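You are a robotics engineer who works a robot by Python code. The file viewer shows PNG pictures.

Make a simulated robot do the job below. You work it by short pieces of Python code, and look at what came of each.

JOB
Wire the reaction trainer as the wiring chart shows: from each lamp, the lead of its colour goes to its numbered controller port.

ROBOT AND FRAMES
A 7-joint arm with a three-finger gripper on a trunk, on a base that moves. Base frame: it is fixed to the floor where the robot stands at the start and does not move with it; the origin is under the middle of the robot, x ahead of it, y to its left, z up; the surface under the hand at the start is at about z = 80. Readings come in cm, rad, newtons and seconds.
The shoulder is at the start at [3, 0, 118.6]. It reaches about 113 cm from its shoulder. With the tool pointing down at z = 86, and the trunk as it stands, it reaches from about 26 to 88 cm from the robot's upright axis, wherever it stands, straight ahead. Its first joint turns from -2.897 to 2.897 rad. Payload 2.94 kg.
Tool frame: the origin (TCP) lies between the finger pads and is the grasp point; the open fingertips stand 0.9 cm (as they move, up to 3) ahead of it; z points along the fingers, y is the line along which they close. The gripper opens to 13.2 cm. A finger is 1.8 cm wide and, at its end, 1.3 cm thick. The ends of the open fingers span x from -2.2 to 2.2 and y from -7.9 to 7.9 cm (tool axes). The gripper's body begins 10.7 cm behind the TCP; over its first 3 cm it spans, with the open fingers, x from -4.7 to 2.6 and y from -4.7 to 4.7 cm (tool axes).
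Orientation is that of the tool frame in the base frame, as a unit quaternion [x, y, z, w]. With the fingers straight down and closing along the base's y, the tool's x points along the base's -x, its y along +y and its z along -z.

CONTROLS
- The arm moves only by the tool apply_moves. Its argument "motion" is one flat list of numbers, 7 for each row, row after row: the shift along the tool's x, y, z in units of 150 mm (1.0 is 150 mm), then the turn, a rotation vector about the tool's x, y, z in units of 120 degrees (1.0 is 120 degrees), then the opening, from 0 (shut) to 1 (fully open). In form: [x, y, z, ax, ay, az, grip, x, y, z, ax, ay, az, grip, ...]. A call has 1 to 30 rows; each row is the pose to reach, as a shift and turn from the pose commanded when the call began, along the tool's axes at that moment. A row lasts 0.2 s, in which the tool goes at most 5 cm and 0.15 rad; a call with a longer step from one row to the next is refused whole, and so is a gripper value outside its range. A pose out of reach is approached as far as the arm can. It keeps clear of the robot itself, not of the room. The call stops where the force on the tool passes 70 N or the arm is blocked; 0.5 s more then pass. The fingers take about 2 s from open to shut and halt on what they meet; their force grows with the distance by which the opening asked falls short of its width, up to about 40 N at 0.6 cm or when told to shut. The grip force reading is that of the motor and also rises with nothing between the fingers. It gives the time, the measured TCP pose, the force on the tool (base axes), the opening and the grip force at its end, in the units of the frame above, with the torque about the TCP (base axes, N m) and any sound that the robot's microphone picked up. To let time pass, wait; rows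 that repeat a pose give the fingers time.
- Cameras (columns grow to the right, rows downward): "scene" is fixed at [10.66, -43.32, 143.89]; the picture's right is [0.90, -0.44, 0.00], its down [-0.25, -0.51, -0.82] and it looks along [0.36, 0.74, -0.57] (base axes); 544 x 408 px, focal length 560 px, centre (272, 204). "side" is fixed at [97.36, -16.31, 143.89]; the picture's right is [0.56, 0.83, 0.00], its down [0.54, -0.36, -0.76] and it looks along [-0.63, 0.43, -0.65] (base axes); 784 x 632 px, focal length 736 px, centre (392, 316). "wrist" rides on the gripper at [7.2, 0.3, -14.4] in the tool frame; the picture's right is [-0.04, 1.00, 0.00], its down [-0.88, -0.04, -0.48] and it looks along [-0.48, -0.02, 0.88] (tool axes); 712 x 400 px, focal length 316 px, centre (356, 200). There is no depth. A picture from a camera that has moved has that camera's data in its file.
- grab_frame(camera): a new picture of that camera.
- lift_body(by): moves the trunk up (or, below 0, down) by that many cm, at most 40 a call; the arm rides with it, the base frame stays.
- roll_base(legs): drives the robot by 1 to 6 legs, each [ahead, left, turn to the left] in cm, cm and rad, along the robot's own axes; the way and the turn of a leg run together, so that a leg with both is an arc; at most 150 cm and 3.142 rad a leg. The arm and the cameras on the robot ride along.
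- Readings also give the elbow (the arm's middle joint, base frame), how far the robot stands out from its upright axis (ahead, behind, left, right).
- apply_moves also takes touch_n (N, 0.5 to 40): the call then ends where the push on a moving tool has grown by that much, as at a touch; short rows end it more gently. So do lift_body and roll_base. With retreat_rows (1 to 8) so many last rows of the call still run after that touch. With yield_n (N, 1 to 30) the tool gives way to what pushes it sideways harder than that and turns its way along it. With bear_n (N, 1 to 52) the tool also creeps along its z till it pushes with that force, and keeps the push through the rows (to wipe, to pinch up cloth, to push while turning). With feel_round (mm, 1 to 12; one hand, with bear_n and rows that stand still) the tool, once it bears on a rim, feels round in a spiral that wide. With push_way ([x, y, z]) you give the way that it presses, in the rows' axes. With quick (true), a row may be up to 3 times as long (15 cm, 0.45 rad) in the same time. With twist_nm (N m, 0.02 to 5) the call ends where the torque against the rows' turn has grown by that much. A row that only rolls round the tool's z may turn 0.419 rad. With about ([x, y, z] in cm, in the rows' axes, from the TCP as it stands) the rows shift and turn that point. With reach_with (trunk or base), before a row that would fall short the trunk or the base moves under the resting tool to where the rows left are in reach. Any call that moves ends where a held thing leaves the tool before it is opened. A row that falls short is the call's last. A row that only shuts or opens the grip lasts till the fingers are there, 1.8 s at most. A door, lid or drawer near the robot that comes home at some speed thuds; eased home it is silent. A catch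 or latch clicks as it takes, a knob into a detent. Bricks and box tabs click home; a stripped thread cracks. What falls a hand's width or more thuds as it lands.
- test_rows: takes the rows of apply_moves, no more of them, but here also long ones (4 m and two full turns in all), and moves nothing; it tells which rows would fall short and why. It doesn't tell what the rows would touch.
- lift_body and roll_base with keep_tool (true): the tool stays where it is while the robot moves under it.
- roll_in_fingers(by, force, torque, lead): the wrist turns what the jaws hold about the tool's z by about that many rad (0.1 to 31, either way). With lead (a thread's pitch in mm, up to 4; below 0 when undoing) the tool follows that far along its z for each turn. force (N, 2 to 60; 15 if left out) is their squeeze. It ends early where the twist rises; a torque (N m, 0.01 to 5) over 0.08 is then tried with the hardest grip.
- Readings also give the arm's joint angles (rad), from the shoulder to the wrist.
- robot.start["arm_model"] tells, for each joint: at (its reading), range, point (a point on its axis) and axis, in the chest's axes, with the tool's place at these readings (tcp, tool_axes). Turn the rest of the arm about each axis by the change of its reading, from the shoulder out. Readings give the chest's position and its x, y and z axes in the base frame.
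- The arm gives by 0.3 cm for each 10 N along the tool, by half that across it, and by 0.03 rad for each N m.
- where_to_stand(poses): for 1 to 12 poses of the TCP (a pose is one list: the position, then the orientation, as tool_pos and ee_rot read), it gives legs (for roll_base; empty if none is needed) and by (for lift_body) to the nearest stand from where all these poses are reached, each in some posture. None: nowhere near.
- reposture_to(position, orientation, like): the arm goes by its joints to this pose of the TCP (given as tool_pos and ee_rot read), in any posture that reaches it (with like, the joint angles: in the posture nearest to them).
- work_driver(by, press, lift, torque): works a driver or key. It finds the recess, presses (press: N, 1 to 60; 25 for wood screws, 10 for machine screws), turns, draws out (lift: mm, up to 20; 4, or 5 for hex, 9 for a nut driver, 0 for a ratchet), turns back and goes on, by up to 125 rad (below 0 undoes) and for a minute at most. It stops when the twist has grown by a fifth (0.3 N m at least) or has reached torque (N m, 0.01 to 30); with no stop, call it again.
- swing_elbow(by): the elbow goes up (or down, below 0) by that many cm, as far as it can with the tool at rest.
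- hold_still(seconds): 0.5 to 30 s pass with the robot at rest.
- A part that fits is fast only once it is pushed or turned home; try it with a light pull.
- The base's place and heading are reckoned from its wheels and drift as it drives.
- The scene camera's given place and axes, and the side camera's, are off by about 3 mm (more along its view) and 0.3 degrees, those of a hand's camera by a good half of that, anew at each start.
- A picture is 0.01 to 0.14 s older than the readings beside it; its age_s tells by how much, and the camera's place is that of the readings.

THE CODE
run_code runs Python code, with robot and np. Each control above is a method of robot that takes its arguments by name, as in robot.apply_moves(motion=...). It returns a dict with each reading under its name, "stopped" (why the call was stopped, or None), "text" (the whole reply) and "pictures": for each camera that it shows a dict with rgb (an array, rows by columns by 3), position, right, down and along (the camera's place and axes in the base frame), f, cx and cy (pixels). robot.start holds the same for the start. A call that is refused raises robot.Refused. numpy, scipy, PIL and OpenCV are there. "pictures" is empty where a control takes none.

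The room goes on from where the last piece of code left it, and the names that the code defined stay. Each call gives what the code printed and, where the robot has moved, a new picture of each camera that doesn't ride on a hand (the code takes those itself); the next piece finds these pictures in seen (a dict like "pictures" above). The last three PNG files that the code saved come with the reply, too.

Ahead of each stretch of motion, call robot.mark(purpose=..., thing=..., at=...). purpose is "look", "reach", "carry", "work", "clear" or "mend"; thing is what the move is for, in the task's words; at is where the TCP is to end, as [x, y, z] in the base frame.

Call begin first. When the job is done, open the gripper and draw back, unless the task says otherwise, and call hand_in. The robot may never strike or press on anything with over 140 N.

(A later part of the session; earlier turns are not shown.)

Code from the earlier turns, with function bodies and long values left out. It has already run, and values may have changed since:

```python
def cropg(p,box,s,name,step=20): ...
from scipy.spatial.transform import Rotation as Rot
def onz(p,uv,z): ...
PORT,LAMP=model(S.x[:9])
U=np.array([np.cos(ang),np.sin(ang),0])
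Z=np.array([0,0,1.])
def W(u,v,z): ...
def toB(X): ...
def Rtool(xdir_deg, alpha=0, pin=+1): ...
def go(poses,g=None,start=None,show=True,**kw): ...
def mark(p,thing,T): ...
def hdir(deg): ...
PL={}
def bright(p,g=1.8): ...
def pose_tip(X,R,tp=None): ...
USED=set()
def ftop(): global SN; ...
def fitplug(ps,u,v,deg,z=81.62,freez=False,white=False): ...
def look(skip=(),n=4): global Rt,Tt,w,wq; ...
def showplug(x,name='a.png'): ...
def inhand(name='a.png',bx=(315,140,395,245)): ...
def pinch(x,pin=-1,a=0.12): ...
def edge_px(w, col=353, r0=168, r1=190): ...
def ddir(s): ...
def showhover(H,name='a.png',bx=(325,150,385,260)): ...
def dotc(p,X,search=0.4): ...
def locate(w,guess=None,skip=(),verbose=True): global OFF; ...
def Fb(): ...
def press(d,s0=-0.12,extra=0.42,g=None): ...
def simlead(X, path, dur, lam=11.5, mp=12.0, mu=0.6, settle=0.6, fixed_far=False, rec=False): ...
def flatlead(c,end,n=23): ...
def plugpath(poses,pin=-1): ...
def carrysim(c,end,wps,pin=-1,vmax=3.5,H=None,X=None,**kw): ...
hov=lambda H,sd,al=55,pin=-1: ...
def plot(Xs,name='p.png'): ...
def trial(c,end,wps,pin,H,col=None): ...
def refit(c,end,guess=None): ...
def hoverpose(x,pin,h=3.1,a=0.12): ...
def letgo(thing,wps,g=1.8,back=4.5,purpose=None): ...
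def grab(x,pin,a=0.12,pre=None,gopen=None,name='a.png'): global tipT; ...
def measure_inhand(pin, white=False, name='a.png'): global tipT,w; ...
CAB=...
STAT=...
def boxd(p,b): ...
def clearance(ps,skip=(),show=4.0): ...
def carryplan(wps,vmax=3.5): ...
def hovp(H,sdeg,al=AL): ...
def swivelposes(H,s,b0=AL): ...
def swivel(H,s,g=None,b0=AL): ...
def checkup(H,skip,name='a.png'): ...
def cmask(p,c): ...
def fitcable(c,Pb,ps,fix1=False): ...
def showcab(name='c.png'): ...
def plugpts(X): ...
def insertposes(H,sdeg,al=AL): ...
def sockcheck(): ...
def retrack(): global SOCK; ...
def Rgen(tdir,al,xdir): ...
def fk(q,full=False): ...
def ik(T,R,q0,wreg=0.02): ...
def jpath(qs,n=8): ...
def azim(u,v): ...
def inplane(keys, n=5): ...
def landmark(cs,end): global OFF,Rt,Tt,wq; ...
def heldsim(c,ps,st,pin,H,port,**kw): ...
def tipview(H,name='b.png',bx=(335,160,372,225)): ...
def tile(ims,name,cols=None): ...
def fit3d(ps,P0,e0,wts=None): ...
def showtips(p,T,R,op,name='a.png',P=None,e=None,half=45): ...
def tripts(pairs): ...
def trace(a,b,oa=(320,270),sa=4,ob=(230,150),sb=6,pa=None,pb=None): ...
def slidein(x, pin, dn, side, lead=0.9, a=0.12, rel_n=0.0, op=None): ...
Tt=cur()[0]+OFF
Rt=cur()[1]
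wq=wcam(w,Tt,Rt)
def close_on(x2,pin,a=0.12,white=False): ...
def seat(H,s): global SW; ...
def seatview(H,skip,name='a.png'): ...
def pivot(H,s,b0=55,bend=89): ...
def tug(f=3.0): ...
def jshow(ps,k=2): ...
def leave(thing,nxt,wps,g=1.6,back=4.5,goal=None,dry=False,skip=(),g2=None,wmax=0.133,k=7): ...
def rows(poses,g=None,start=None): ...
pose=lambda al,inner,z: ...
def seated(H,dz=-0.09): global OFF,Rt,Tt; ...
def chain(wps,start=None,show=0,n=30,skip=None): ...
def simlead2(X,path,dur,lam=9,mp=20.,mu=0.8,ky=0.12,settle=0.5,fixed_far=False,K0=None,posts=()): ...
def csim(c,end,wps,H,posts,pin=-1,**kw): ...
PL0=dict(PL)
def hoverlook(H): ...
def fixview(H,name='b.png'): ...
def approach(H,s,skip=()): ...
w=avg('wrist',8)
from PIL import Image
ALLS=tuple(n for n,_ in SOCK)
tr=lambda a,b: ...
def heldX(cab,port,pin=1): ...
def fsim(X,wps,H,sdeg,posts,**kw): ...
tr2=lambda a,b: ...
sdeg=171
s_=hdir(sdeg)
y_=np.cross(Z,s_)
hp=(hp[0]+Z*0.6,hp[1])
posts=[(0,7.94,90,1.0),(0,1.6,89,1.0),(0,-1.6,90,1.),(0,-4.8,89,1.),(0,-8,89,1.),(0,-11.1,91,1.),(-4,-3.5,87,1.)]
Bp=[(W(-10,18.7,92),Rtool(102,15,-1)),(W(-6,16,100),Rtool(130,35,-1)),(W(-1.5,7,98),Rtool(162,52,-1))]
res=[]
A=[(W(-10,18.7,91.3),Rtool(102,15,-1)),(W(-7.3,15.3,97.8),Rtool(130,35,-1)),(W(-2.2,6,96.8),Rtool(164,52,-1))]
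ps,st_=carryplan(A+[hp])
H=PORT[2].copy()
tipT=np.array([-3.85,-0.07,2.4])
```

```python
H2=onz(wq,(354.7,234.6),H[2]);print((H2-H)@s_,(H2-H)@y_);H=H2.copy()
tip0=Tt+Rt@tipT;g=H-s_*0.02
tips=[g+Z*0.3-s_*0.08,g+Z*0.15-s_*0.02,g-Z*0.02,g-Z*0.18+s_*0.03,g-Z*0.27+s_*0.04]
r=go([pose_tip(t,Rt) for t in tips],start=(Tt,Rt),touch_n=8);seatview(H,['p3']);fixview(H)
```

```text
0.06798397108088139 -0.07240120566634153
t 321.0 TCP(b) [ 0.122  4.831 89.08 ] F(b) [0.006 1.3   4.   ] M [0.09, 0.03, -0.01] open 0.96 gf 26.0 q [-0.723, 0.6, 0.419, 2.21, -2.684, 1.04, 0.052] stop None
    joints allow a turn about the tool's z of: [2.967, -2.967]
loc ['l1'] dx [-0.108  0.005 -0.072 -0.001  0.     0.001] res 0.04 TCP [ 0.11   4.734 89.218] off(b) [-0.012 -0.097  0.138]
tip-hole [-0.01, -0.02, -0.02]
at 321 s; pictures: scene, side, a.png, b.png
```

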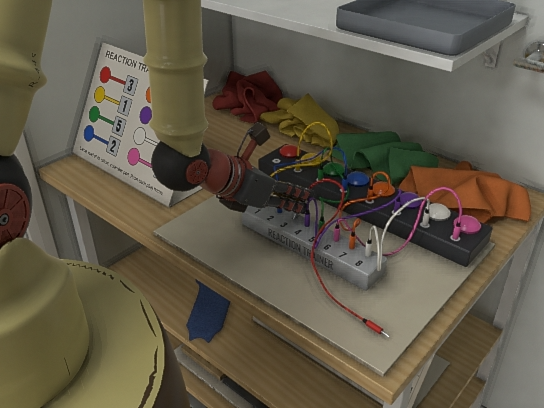

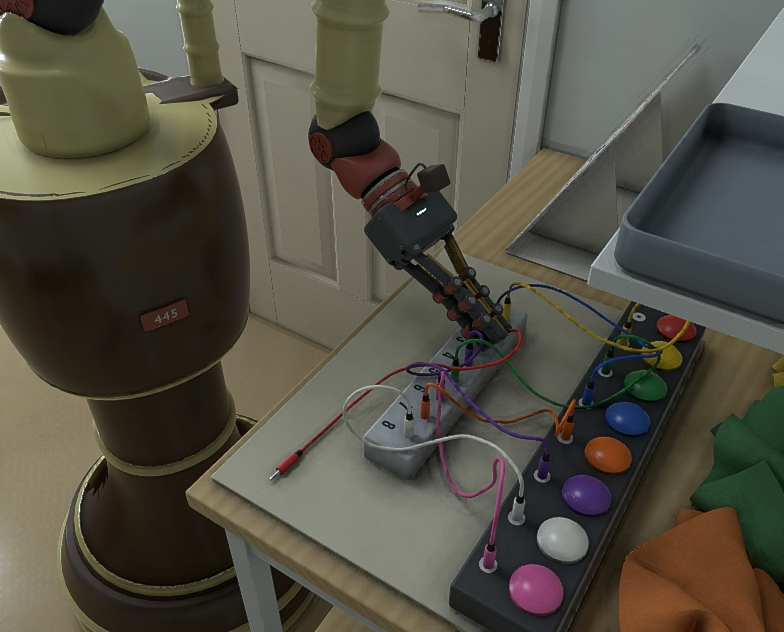

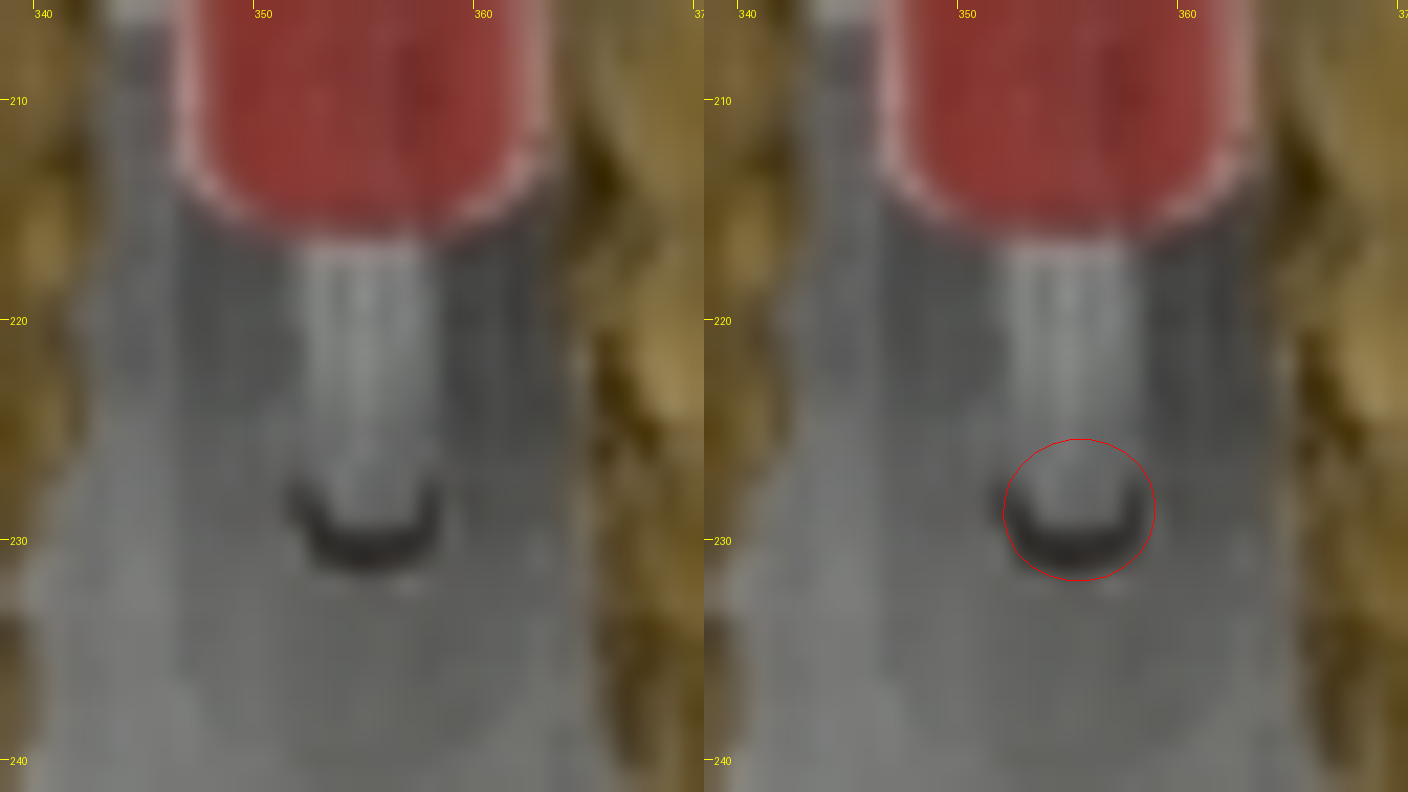

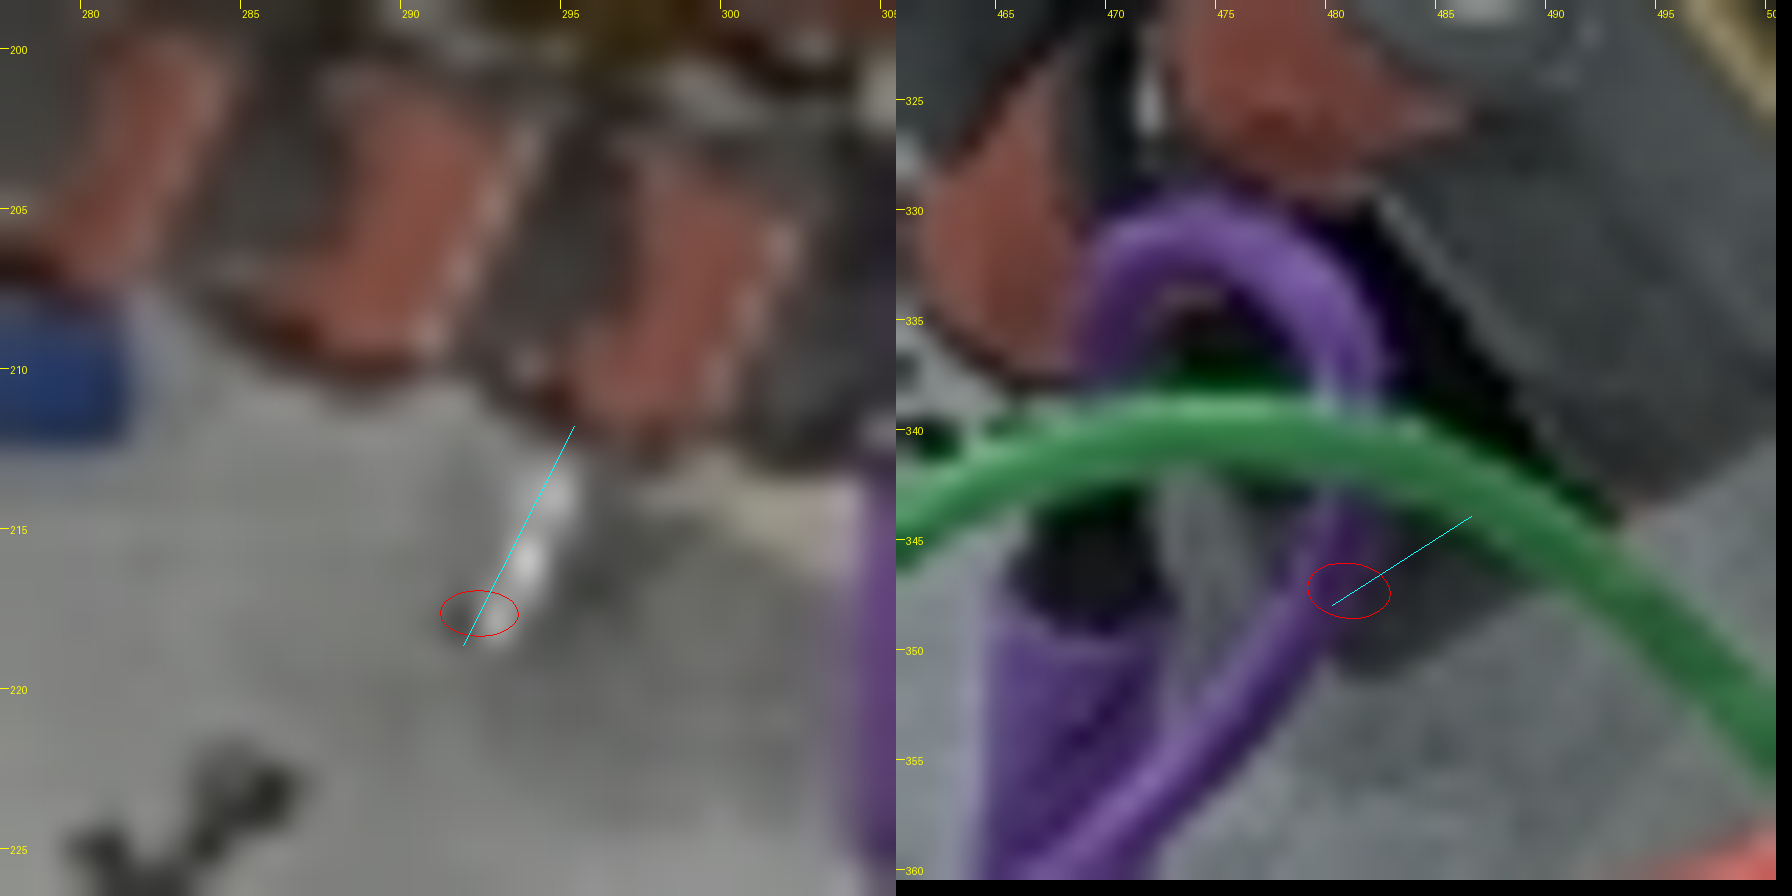

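```python
r=pivot(H,s_);d=checkup(H,['p3']);fixview(H)
```

```text
t 322.9 TCP(b) [-1.664  5.204 88.95 ] F(b) [ 1.769 -1.723  4.6  ] M [-0.03, -0.18, -0.01] open 0.97 gf 25.7 q [-0.75, 0.592, 0.438, 2.231, -2.663, 1.073, 0.07] stop None
    joints allow a turn about the tool's z of: [2.967, -2.967]
loc ['l1'] dx [ 0.152 -0.048  0.067  0.    -0.    -0.001] res 0.05 TCP [-1.554  5.004 89.154] off(b) [ 0.11  -0.201  0.204]
pivot-hole s,y,z -0.26 0.04 2.67 home z 1.97
at 323 s; pictures: scene, side, a.png, b.png
```

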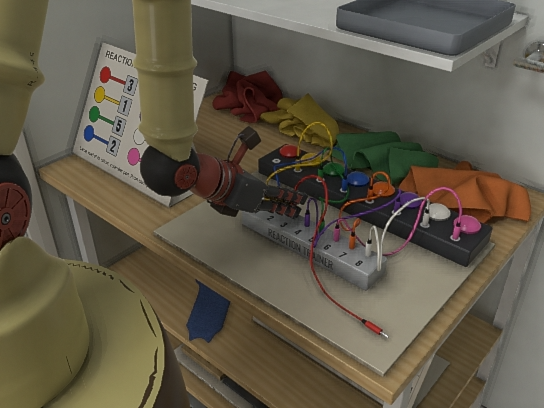

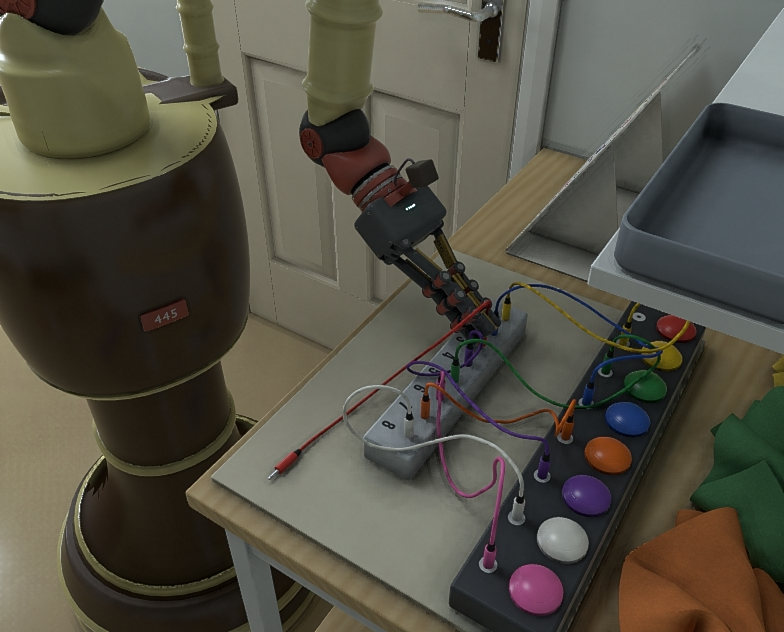

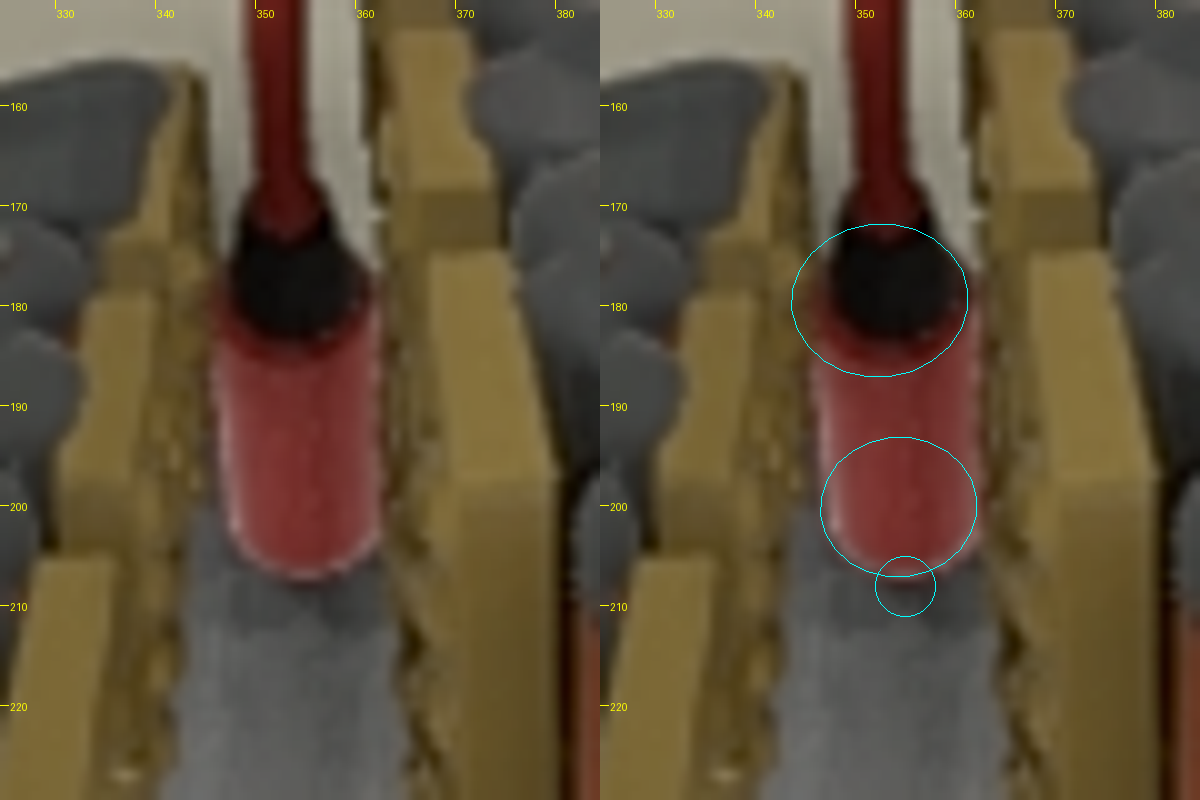

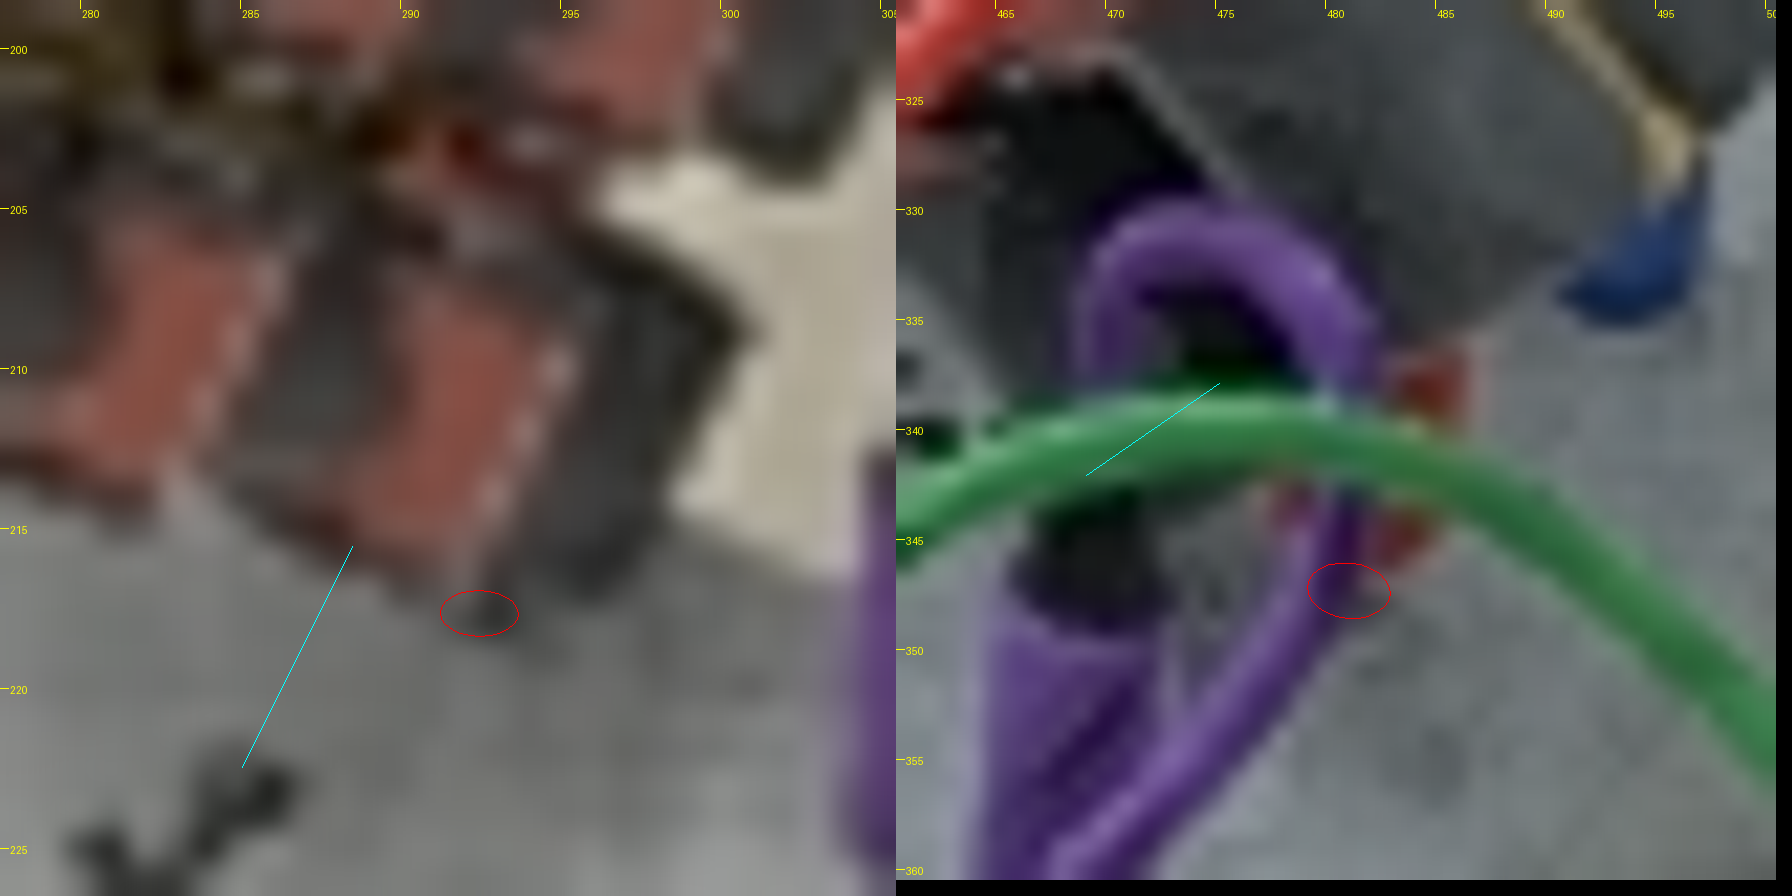

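```python
d=s_*(d@s_)+y_*(d@y_)*0.5+Z*d[2]
ok=press(d,s0=-0.15,extra=0.5);print(ok)
if ok: tug(3.5)
d=checkup(H,['p3']);fixview(H)
```

```text
lat 0.08770888530411938 -0.005274881572024508 dz 1.0032520599631924
t 324.9 TCP(b) [-1.668  5.195 88.56 ] F(b) [ 0.343 -2.532 11.5  ] M [-0.05, -0.17, -0.02] open 0.97 gf 26.4 q [-0.754, 0.609, 0.449, 2.218, -2.663, 1.087, 0.077] stop None
    mean force: [1.04, -1.93, 11.29]
    joints allow a turn about the tool's z of: [2.967, -2.967]
    heard: snap
True
t 326.2 TCP(b) [-1.631  5.179 88.58 ] F(b) [ 3.429 -0.361 -3.9  ] M [0.03, -0.07, 0.04] open 0.97 gf 26.4 q [-0.75, 0.602, 0.447, 2.224, -2.669, 1.077, 0.077] stop None
    mean force: [2.54, 0.84, -3.53]
    joints allow a turn about the tool's z of: [2.967, -2.967]
pull -3.53
loc ['l1'] dx [-0.162 -0.026 -0.166 -0.001  0.001  0.001] res 0.07 TCP [-1.68   5.018 88.618] off(b) [-0.049 -0.161  0.038]
pivot-hole s,y,z -0.11 0.04 2.12 home z 1.97
at 326 s; pictures: scene, side, a.png, b.png
```

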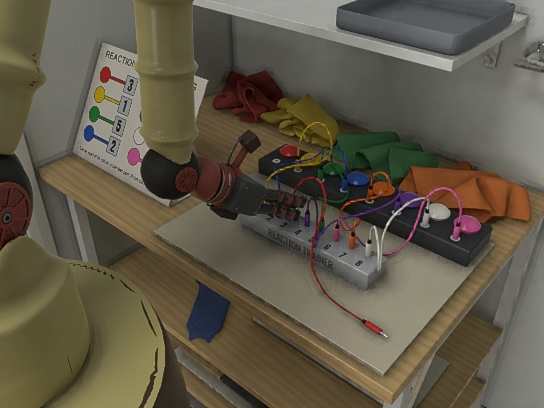

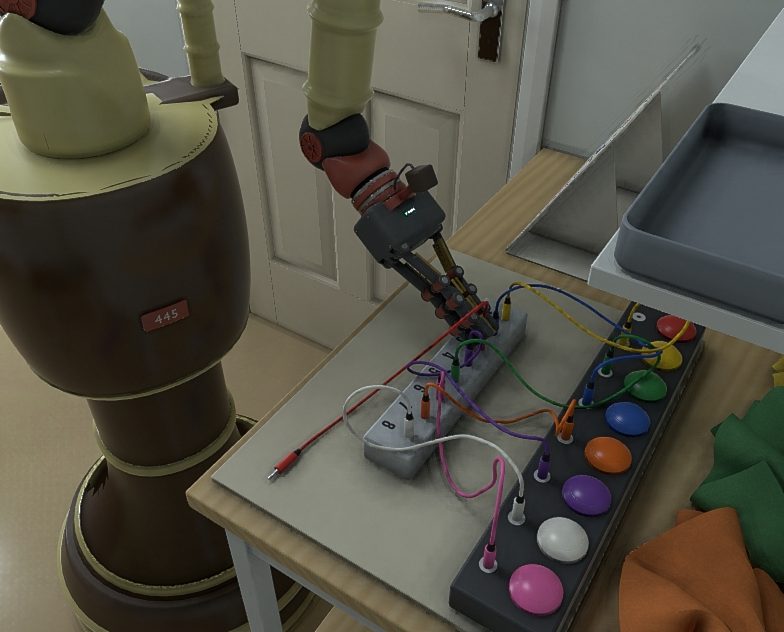

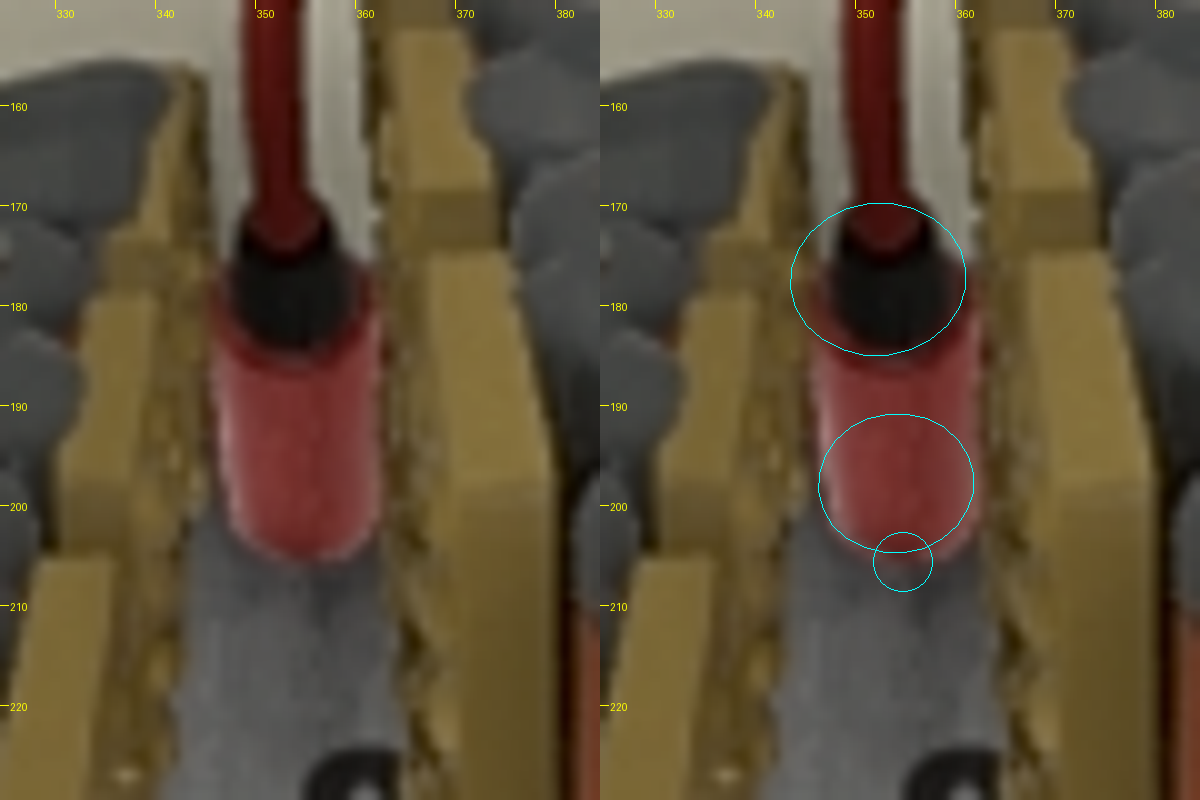

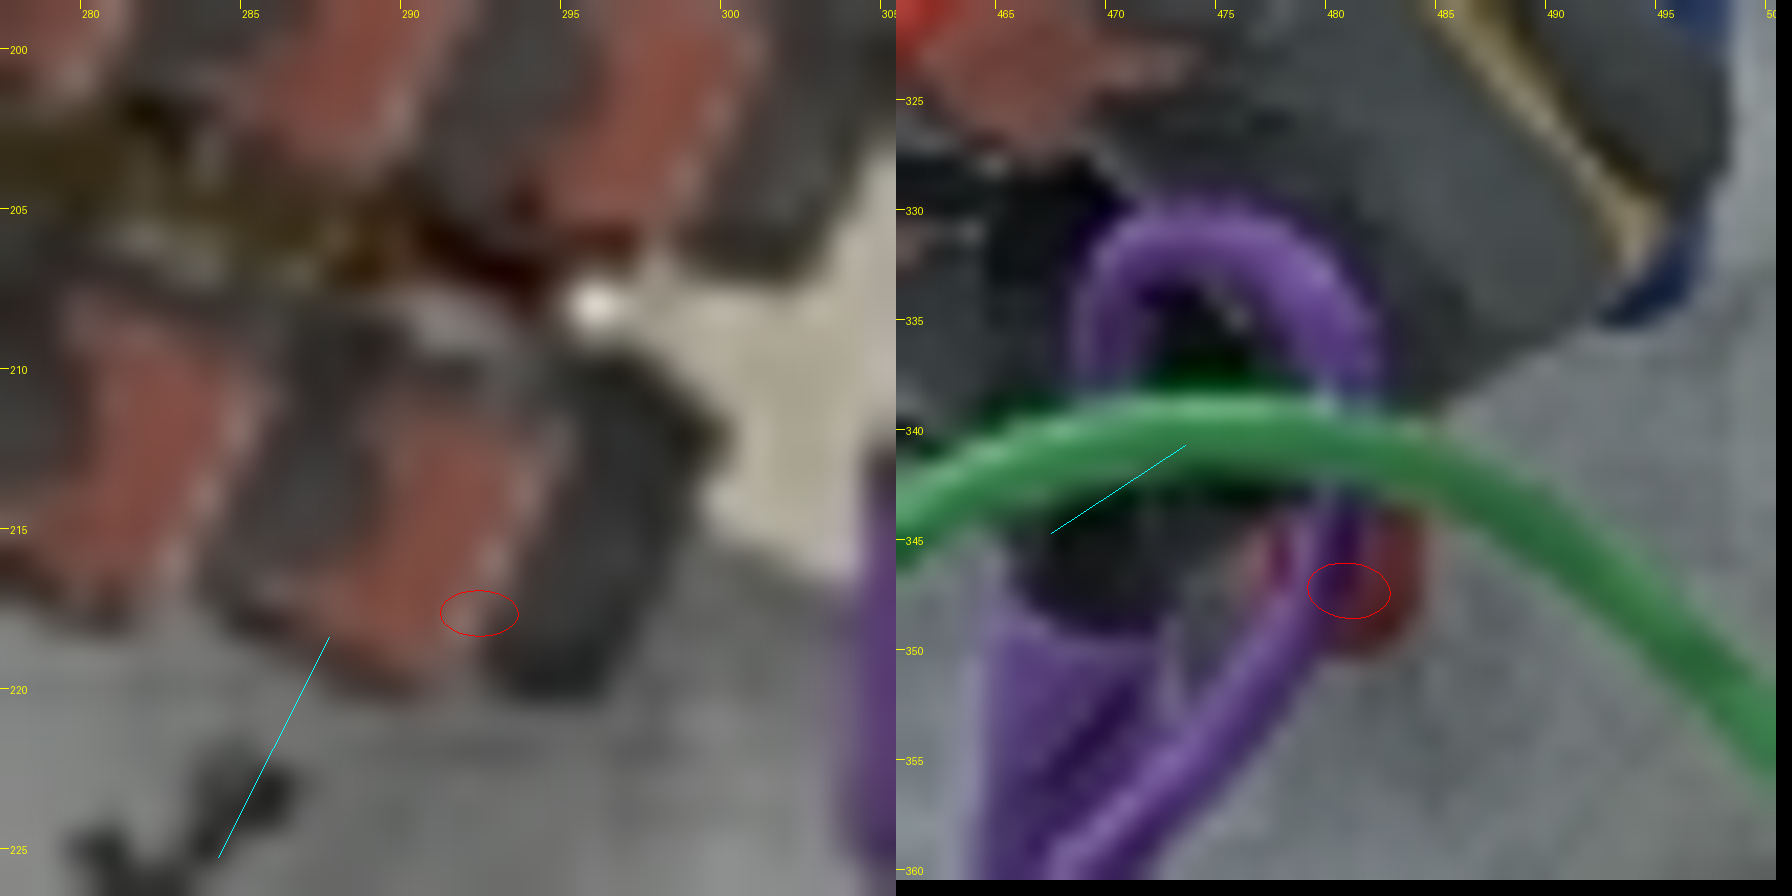

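```python
USED.add('p3');STAT['p3']=plugpts(H);ftop();retrack()
g0=toB(onz(SN['side'],(295,455),81.62));g1=toB(onz(SN['side'],(277,472),81.62));print(g0,g1)
x=refit('red','R',[g0[0],g0[1],np.degrees(np.arctan2(*(g1-g0)[[1,0]]))])
cropg(bright(SN['scene'],1.2),(230,90,430,360),6,None,10).save('a.png');cropg(bright(SN['side'],1.3),(230,210,650,520),4,None,20).save('b.png')
```

```text
l 1 shift [-0.07  0.02] turn deg -0.16 res 0.0
[-10.194 -17.864  81.62 ] [-10.357 -20.641  81.62 ]
red R [-10.39  -17.742 -93.184  81.62 ]
at 326 s; pictures: a.png, b.png
```

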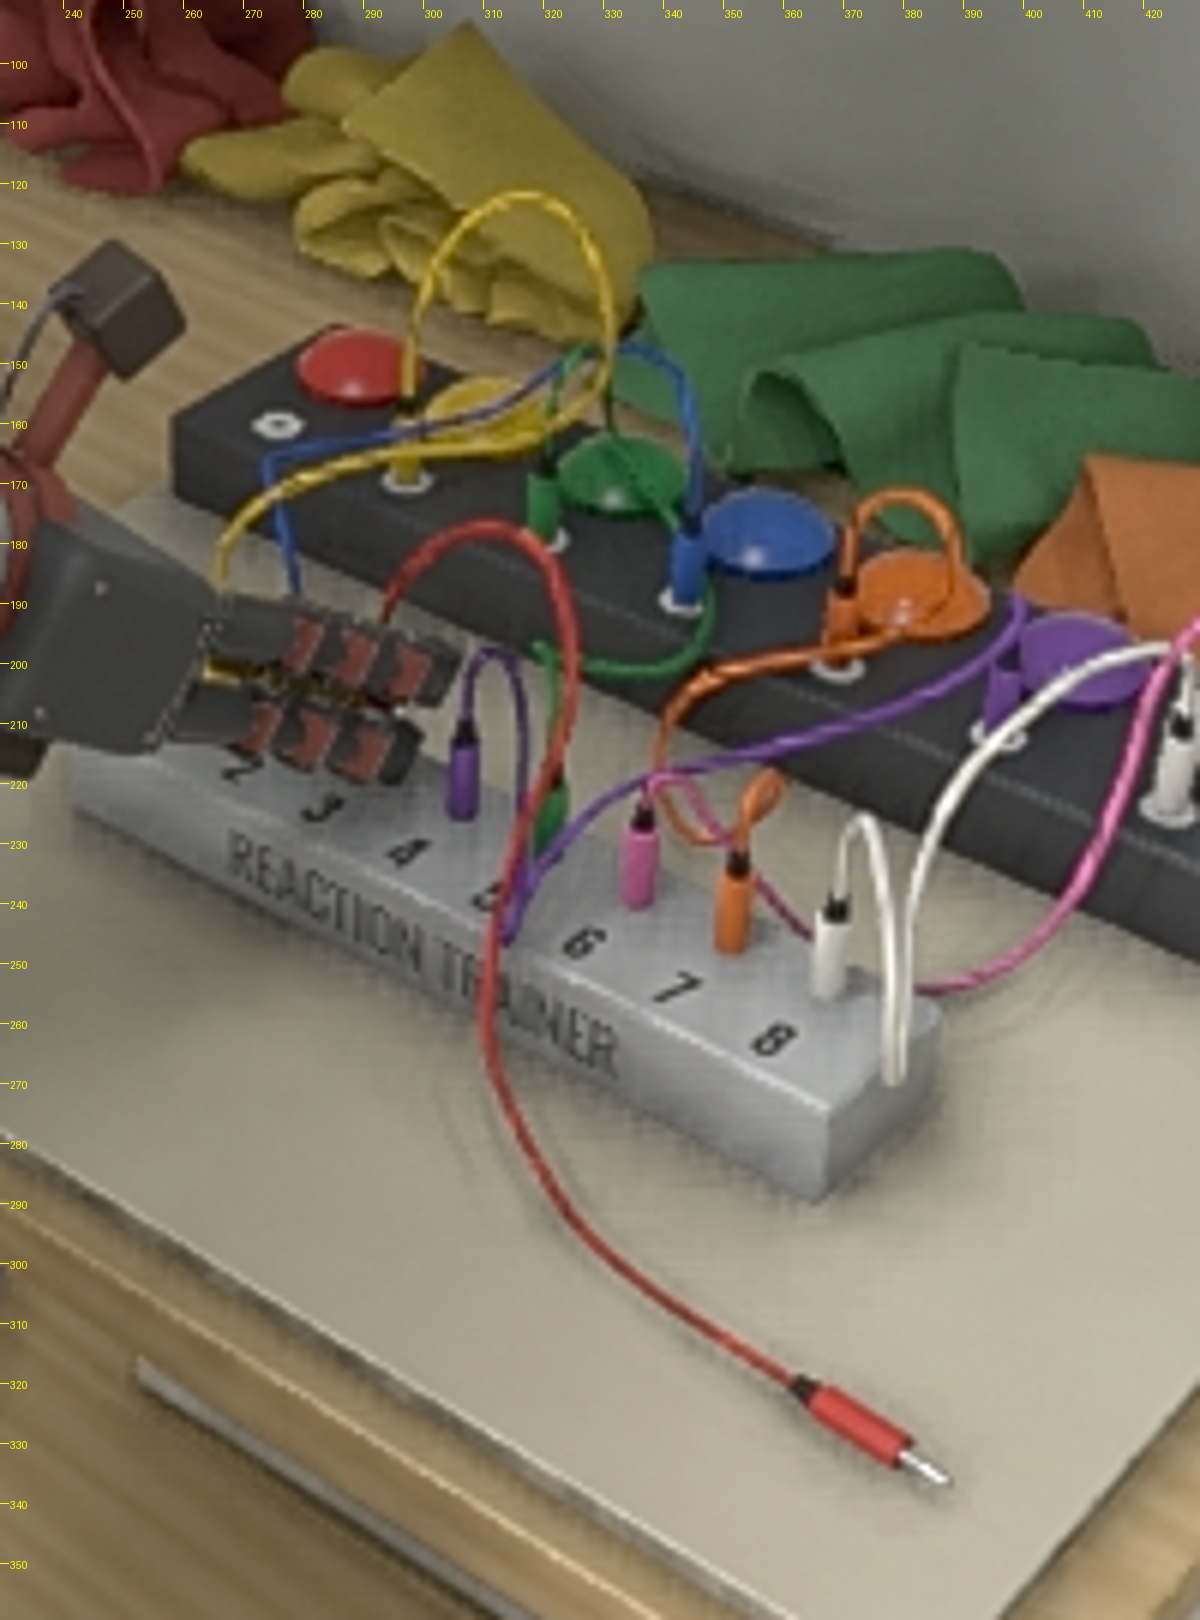

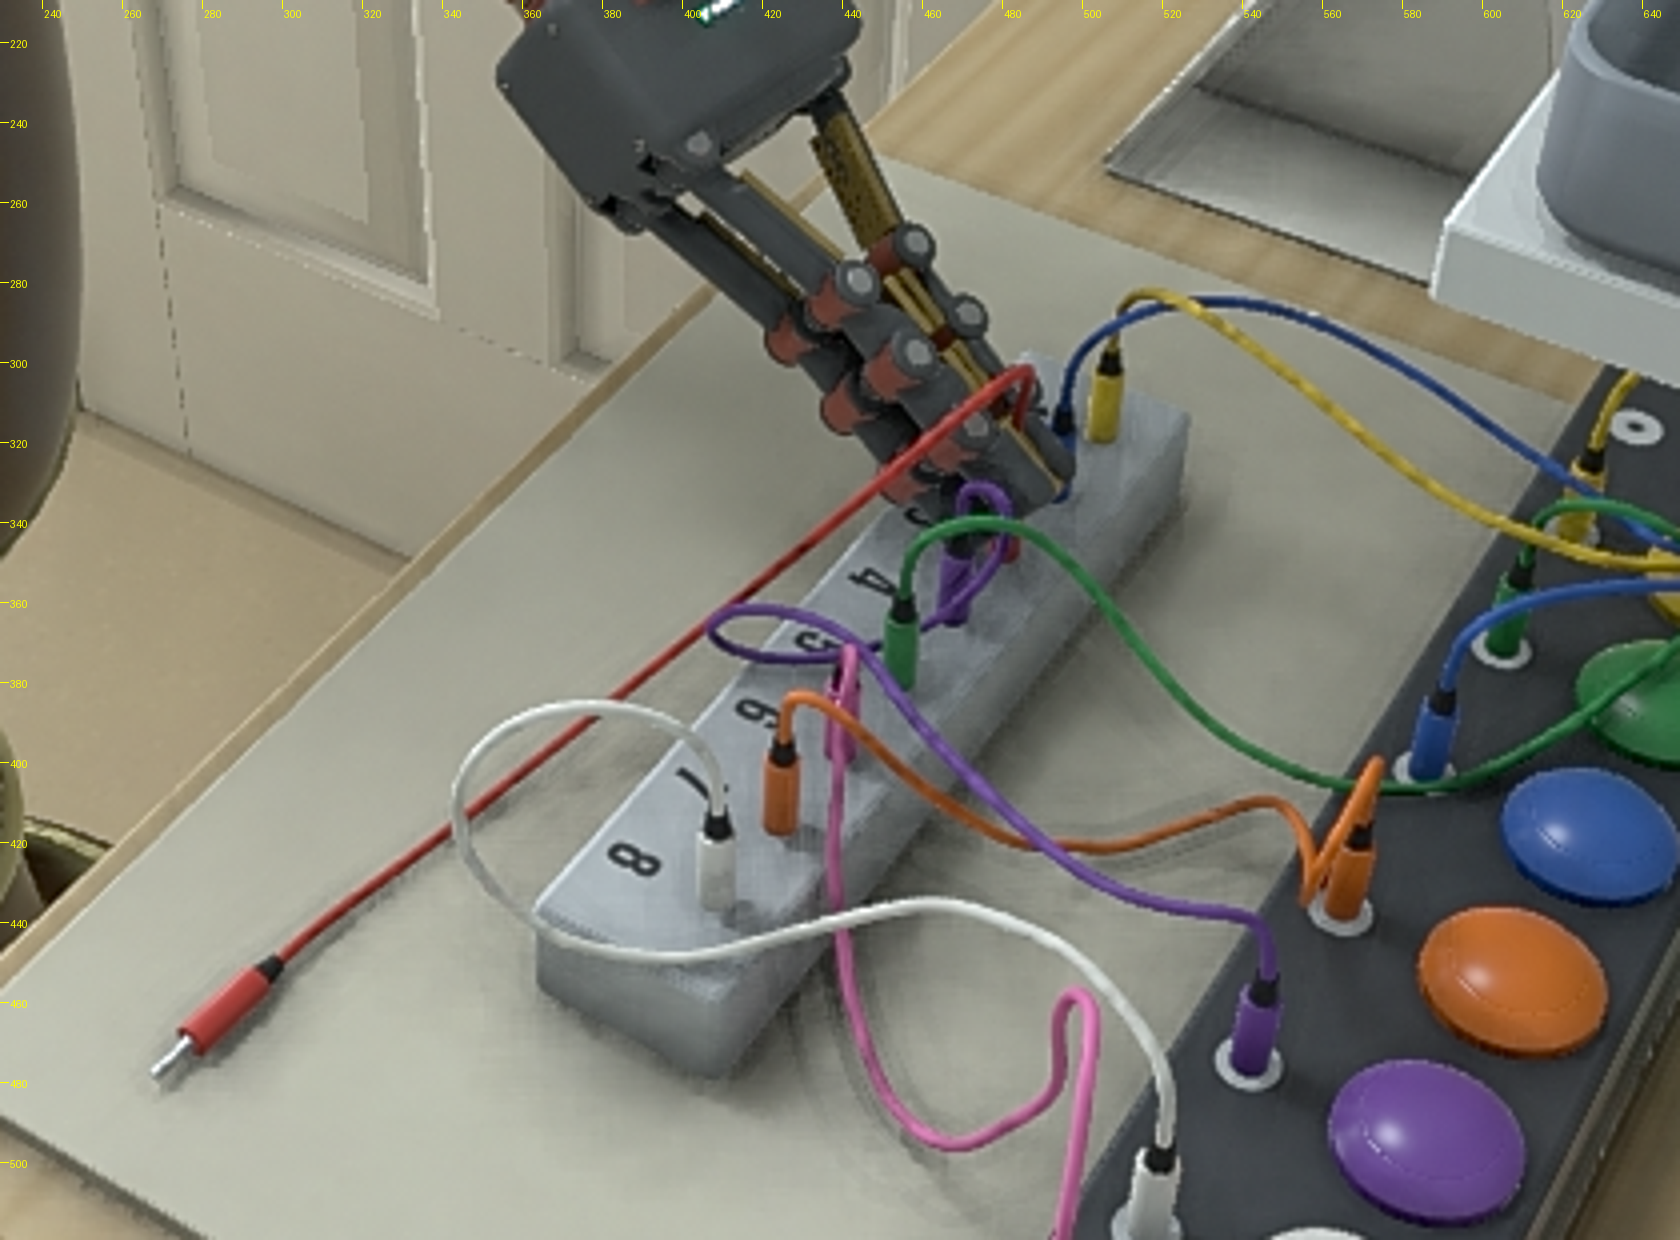

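```python
CAB['red']=tr([(1018,425),(1027,390),(1025,370),(990,390),(930,437),(850,507),(770,575),(690,640),(610,700),(530,765),(440,835),(350,900),(283,958)],
 [(385,620),(400,580),(440,543),(490,526),(535,545),(565,610),(572,700),(550,770),(515,860),(492,960),(492,1060),(525,1150),(590,1240),(690,1320),(790,1380)])
print(CAB['red'][::4].round(1))
x=PL['red','R'];hp=hoverpose(x,1);xd=x[2]%360
wps=[(W(-10,4.8,95),Rgen(160,44,340)),(W(-13,-4,95.3),Rgen(138,25,312)),(W(-12,-13.5,92),Rgen(118,6,xd+13)),hp]
ps=leave("red lead's plug","red lead's right plug",wps,g=1.4,dry=True,skip=('p3',),g2=1.8);jshow(ps,3)
sv=tipT.copy();tipT=np.array([3.95,-0.05,2.4]);HL=LAMP[0]
for sd in (170,175,180,185,190):
    print(sd,end=' ');clearance(insertposes(HL,sd),('red','panel'),show=6)
    print(robot.where_to_stand(poses=[list(T)+list(Rot.from_matrix(R).as_quat()) for T,R in insertposes(HL,sd)[::5]])['text'])
tipT=sv
```

```text
len 34.4 err 0.1
[[ -0.    4.7  90.2]
 [  0.6   3.1  93.1]
 [  0.5  -0.2  94.1]
 [ -1.   -2.6  92.2]
 [ -2.9  -3.1  89.3]
 [ -4.8  -3.4  86.3]
 [ -6.8  -4.6  83.7]
 [ -8.4  -7.3  82. ]
 [ -9.4 -10.5  81.3]
 [-10.1 -14.   81.4]]
{'white': (3.1, 'pt1', 13.0), 'red': (2.7, 'fing', 13.0)}
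20 every row is in reach
[-1.7  5.  88.6] [-0.74  0.61  0.44  2.22 -2.68  1.07  0.07]
[-2.7  5.2 89.3] [-0.76  0.58  0.44  2.24 -2.66  1.07  0.08]
[-9.7  5.1 94.8] [-0.87  0.37  0.32  2.44 -2.34  0.79 -0.  ]
[-11.9  -0.2  95.3] [-0.72  0.33  0.19  2.47 -2.06  0.5  -0.15]
[-13.3  -6.   95.1] [-0.5   0.39  0.    2.51 -1.56  0.28 -0.55]
[-12.5 -11.5  93.1] [-0.27  0.53 -0.13  2.44 -0.62  0.22 -1.38]
[-10.7 -16.9  88.1] [-0.09  0.71 -0.14  2.28 -0.04  0.28 -1.82]
[-10.4 -17.6  87.1] [-0.07  0.73 -0.14  2.26  0.01  0.29 -1.85]
170 {'blue': (4.2, 'thumb2', 2.0), 'yellow': (3.1, 'thumb2', 0.5), 'chart': (1.6, 'body', 5.0), 'l2': (3.0, 'thumb2', 1.0)}
legs: []
by: 0.0
175 {'blue': (4.0, 'pt1', 5.0), 'yellow': (3.2, 'thumb2', 1.0), 'chart': (2.8, 'body', 5.0), 'l2': (3.0, 'thumb2', 1.0)}
legs: []
by: 0.0
180 {'blue': (3.5, 'pt1', 5.0), 'yellow': (3.2, 'thumb2', 1.0), 'chart': (4.1, 'body', 0.5), 'l2': (3.0, 'thumb2', 1.0)}
legs: []
by: 0.0
185 {'blue': (3.1, 'pt1', 5.0), 'yellow': (3.2, 'thumb2', 1.0), 'chart': (4.9, 'body', 0.0), 'l2': (3.0, 'thumb2', 1.5)}
legs: []
by: 0.0
190 {'blue': (2.6, 'body', 5.0), 'yellow': (3.2, 'thumb2', 5.0), 'chart': (5.6, 'body', 0.0), 'p1': (5.6, 'cam', 1.0), 'l2': (2.8, 'thumb2', 5.0)}
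legs: []
by: 0.0
at 326 s; pictures: scene, side
```

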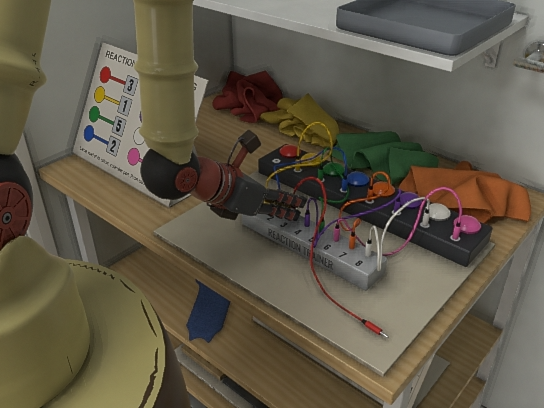

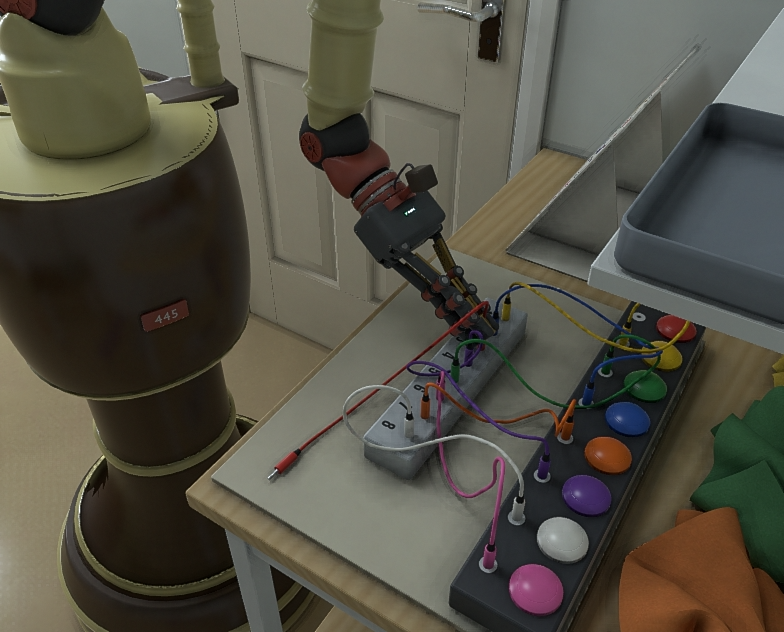

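```python
ps=leave("red lead's plug","red lead's right plug",wps,g=1.4,skip=('p3',),g2=1.8)
ftop()
OFF=W(0.28,0.0,0.16)-W(0,0,0)
look(skip=ALLS);Image.fromarray(w['rgb']).resize((1424,800),Image.LANCZOS).save('w.png')
old=PL['red','R'].copy();refit('red','R');x=fitplug([wq],*PL['red','R'][:3]);print(old,x);showplug(x)
```

```text
{'white': (3.1, 'pt1', 13.0), 'red': (2.7, 'fing', 13.0)}
20 every row is in reach
t 331.2 TCP(b) [-10.548 -17.476  86.72 ] F(b) [0.262 0.107 0.1  ] M [0.03, 0.0, 0.01] open 1.74 gf 0.0 q [-0.075, 0.721, -0.136, 2.272, 0.012, 0.283, -1.854] stop None
    joints allow a turn about the tool's z of: [4.887, -1.047]
no sockets
red R [-10.387 -17.802 -93.135  81.62 ]
[-10.39  -17.742 -93.184  81.62 ] [-10.362 -17.682 -94.386  81.62 ]
at 331 s; pictures: scene, side, w.png, a.png
```

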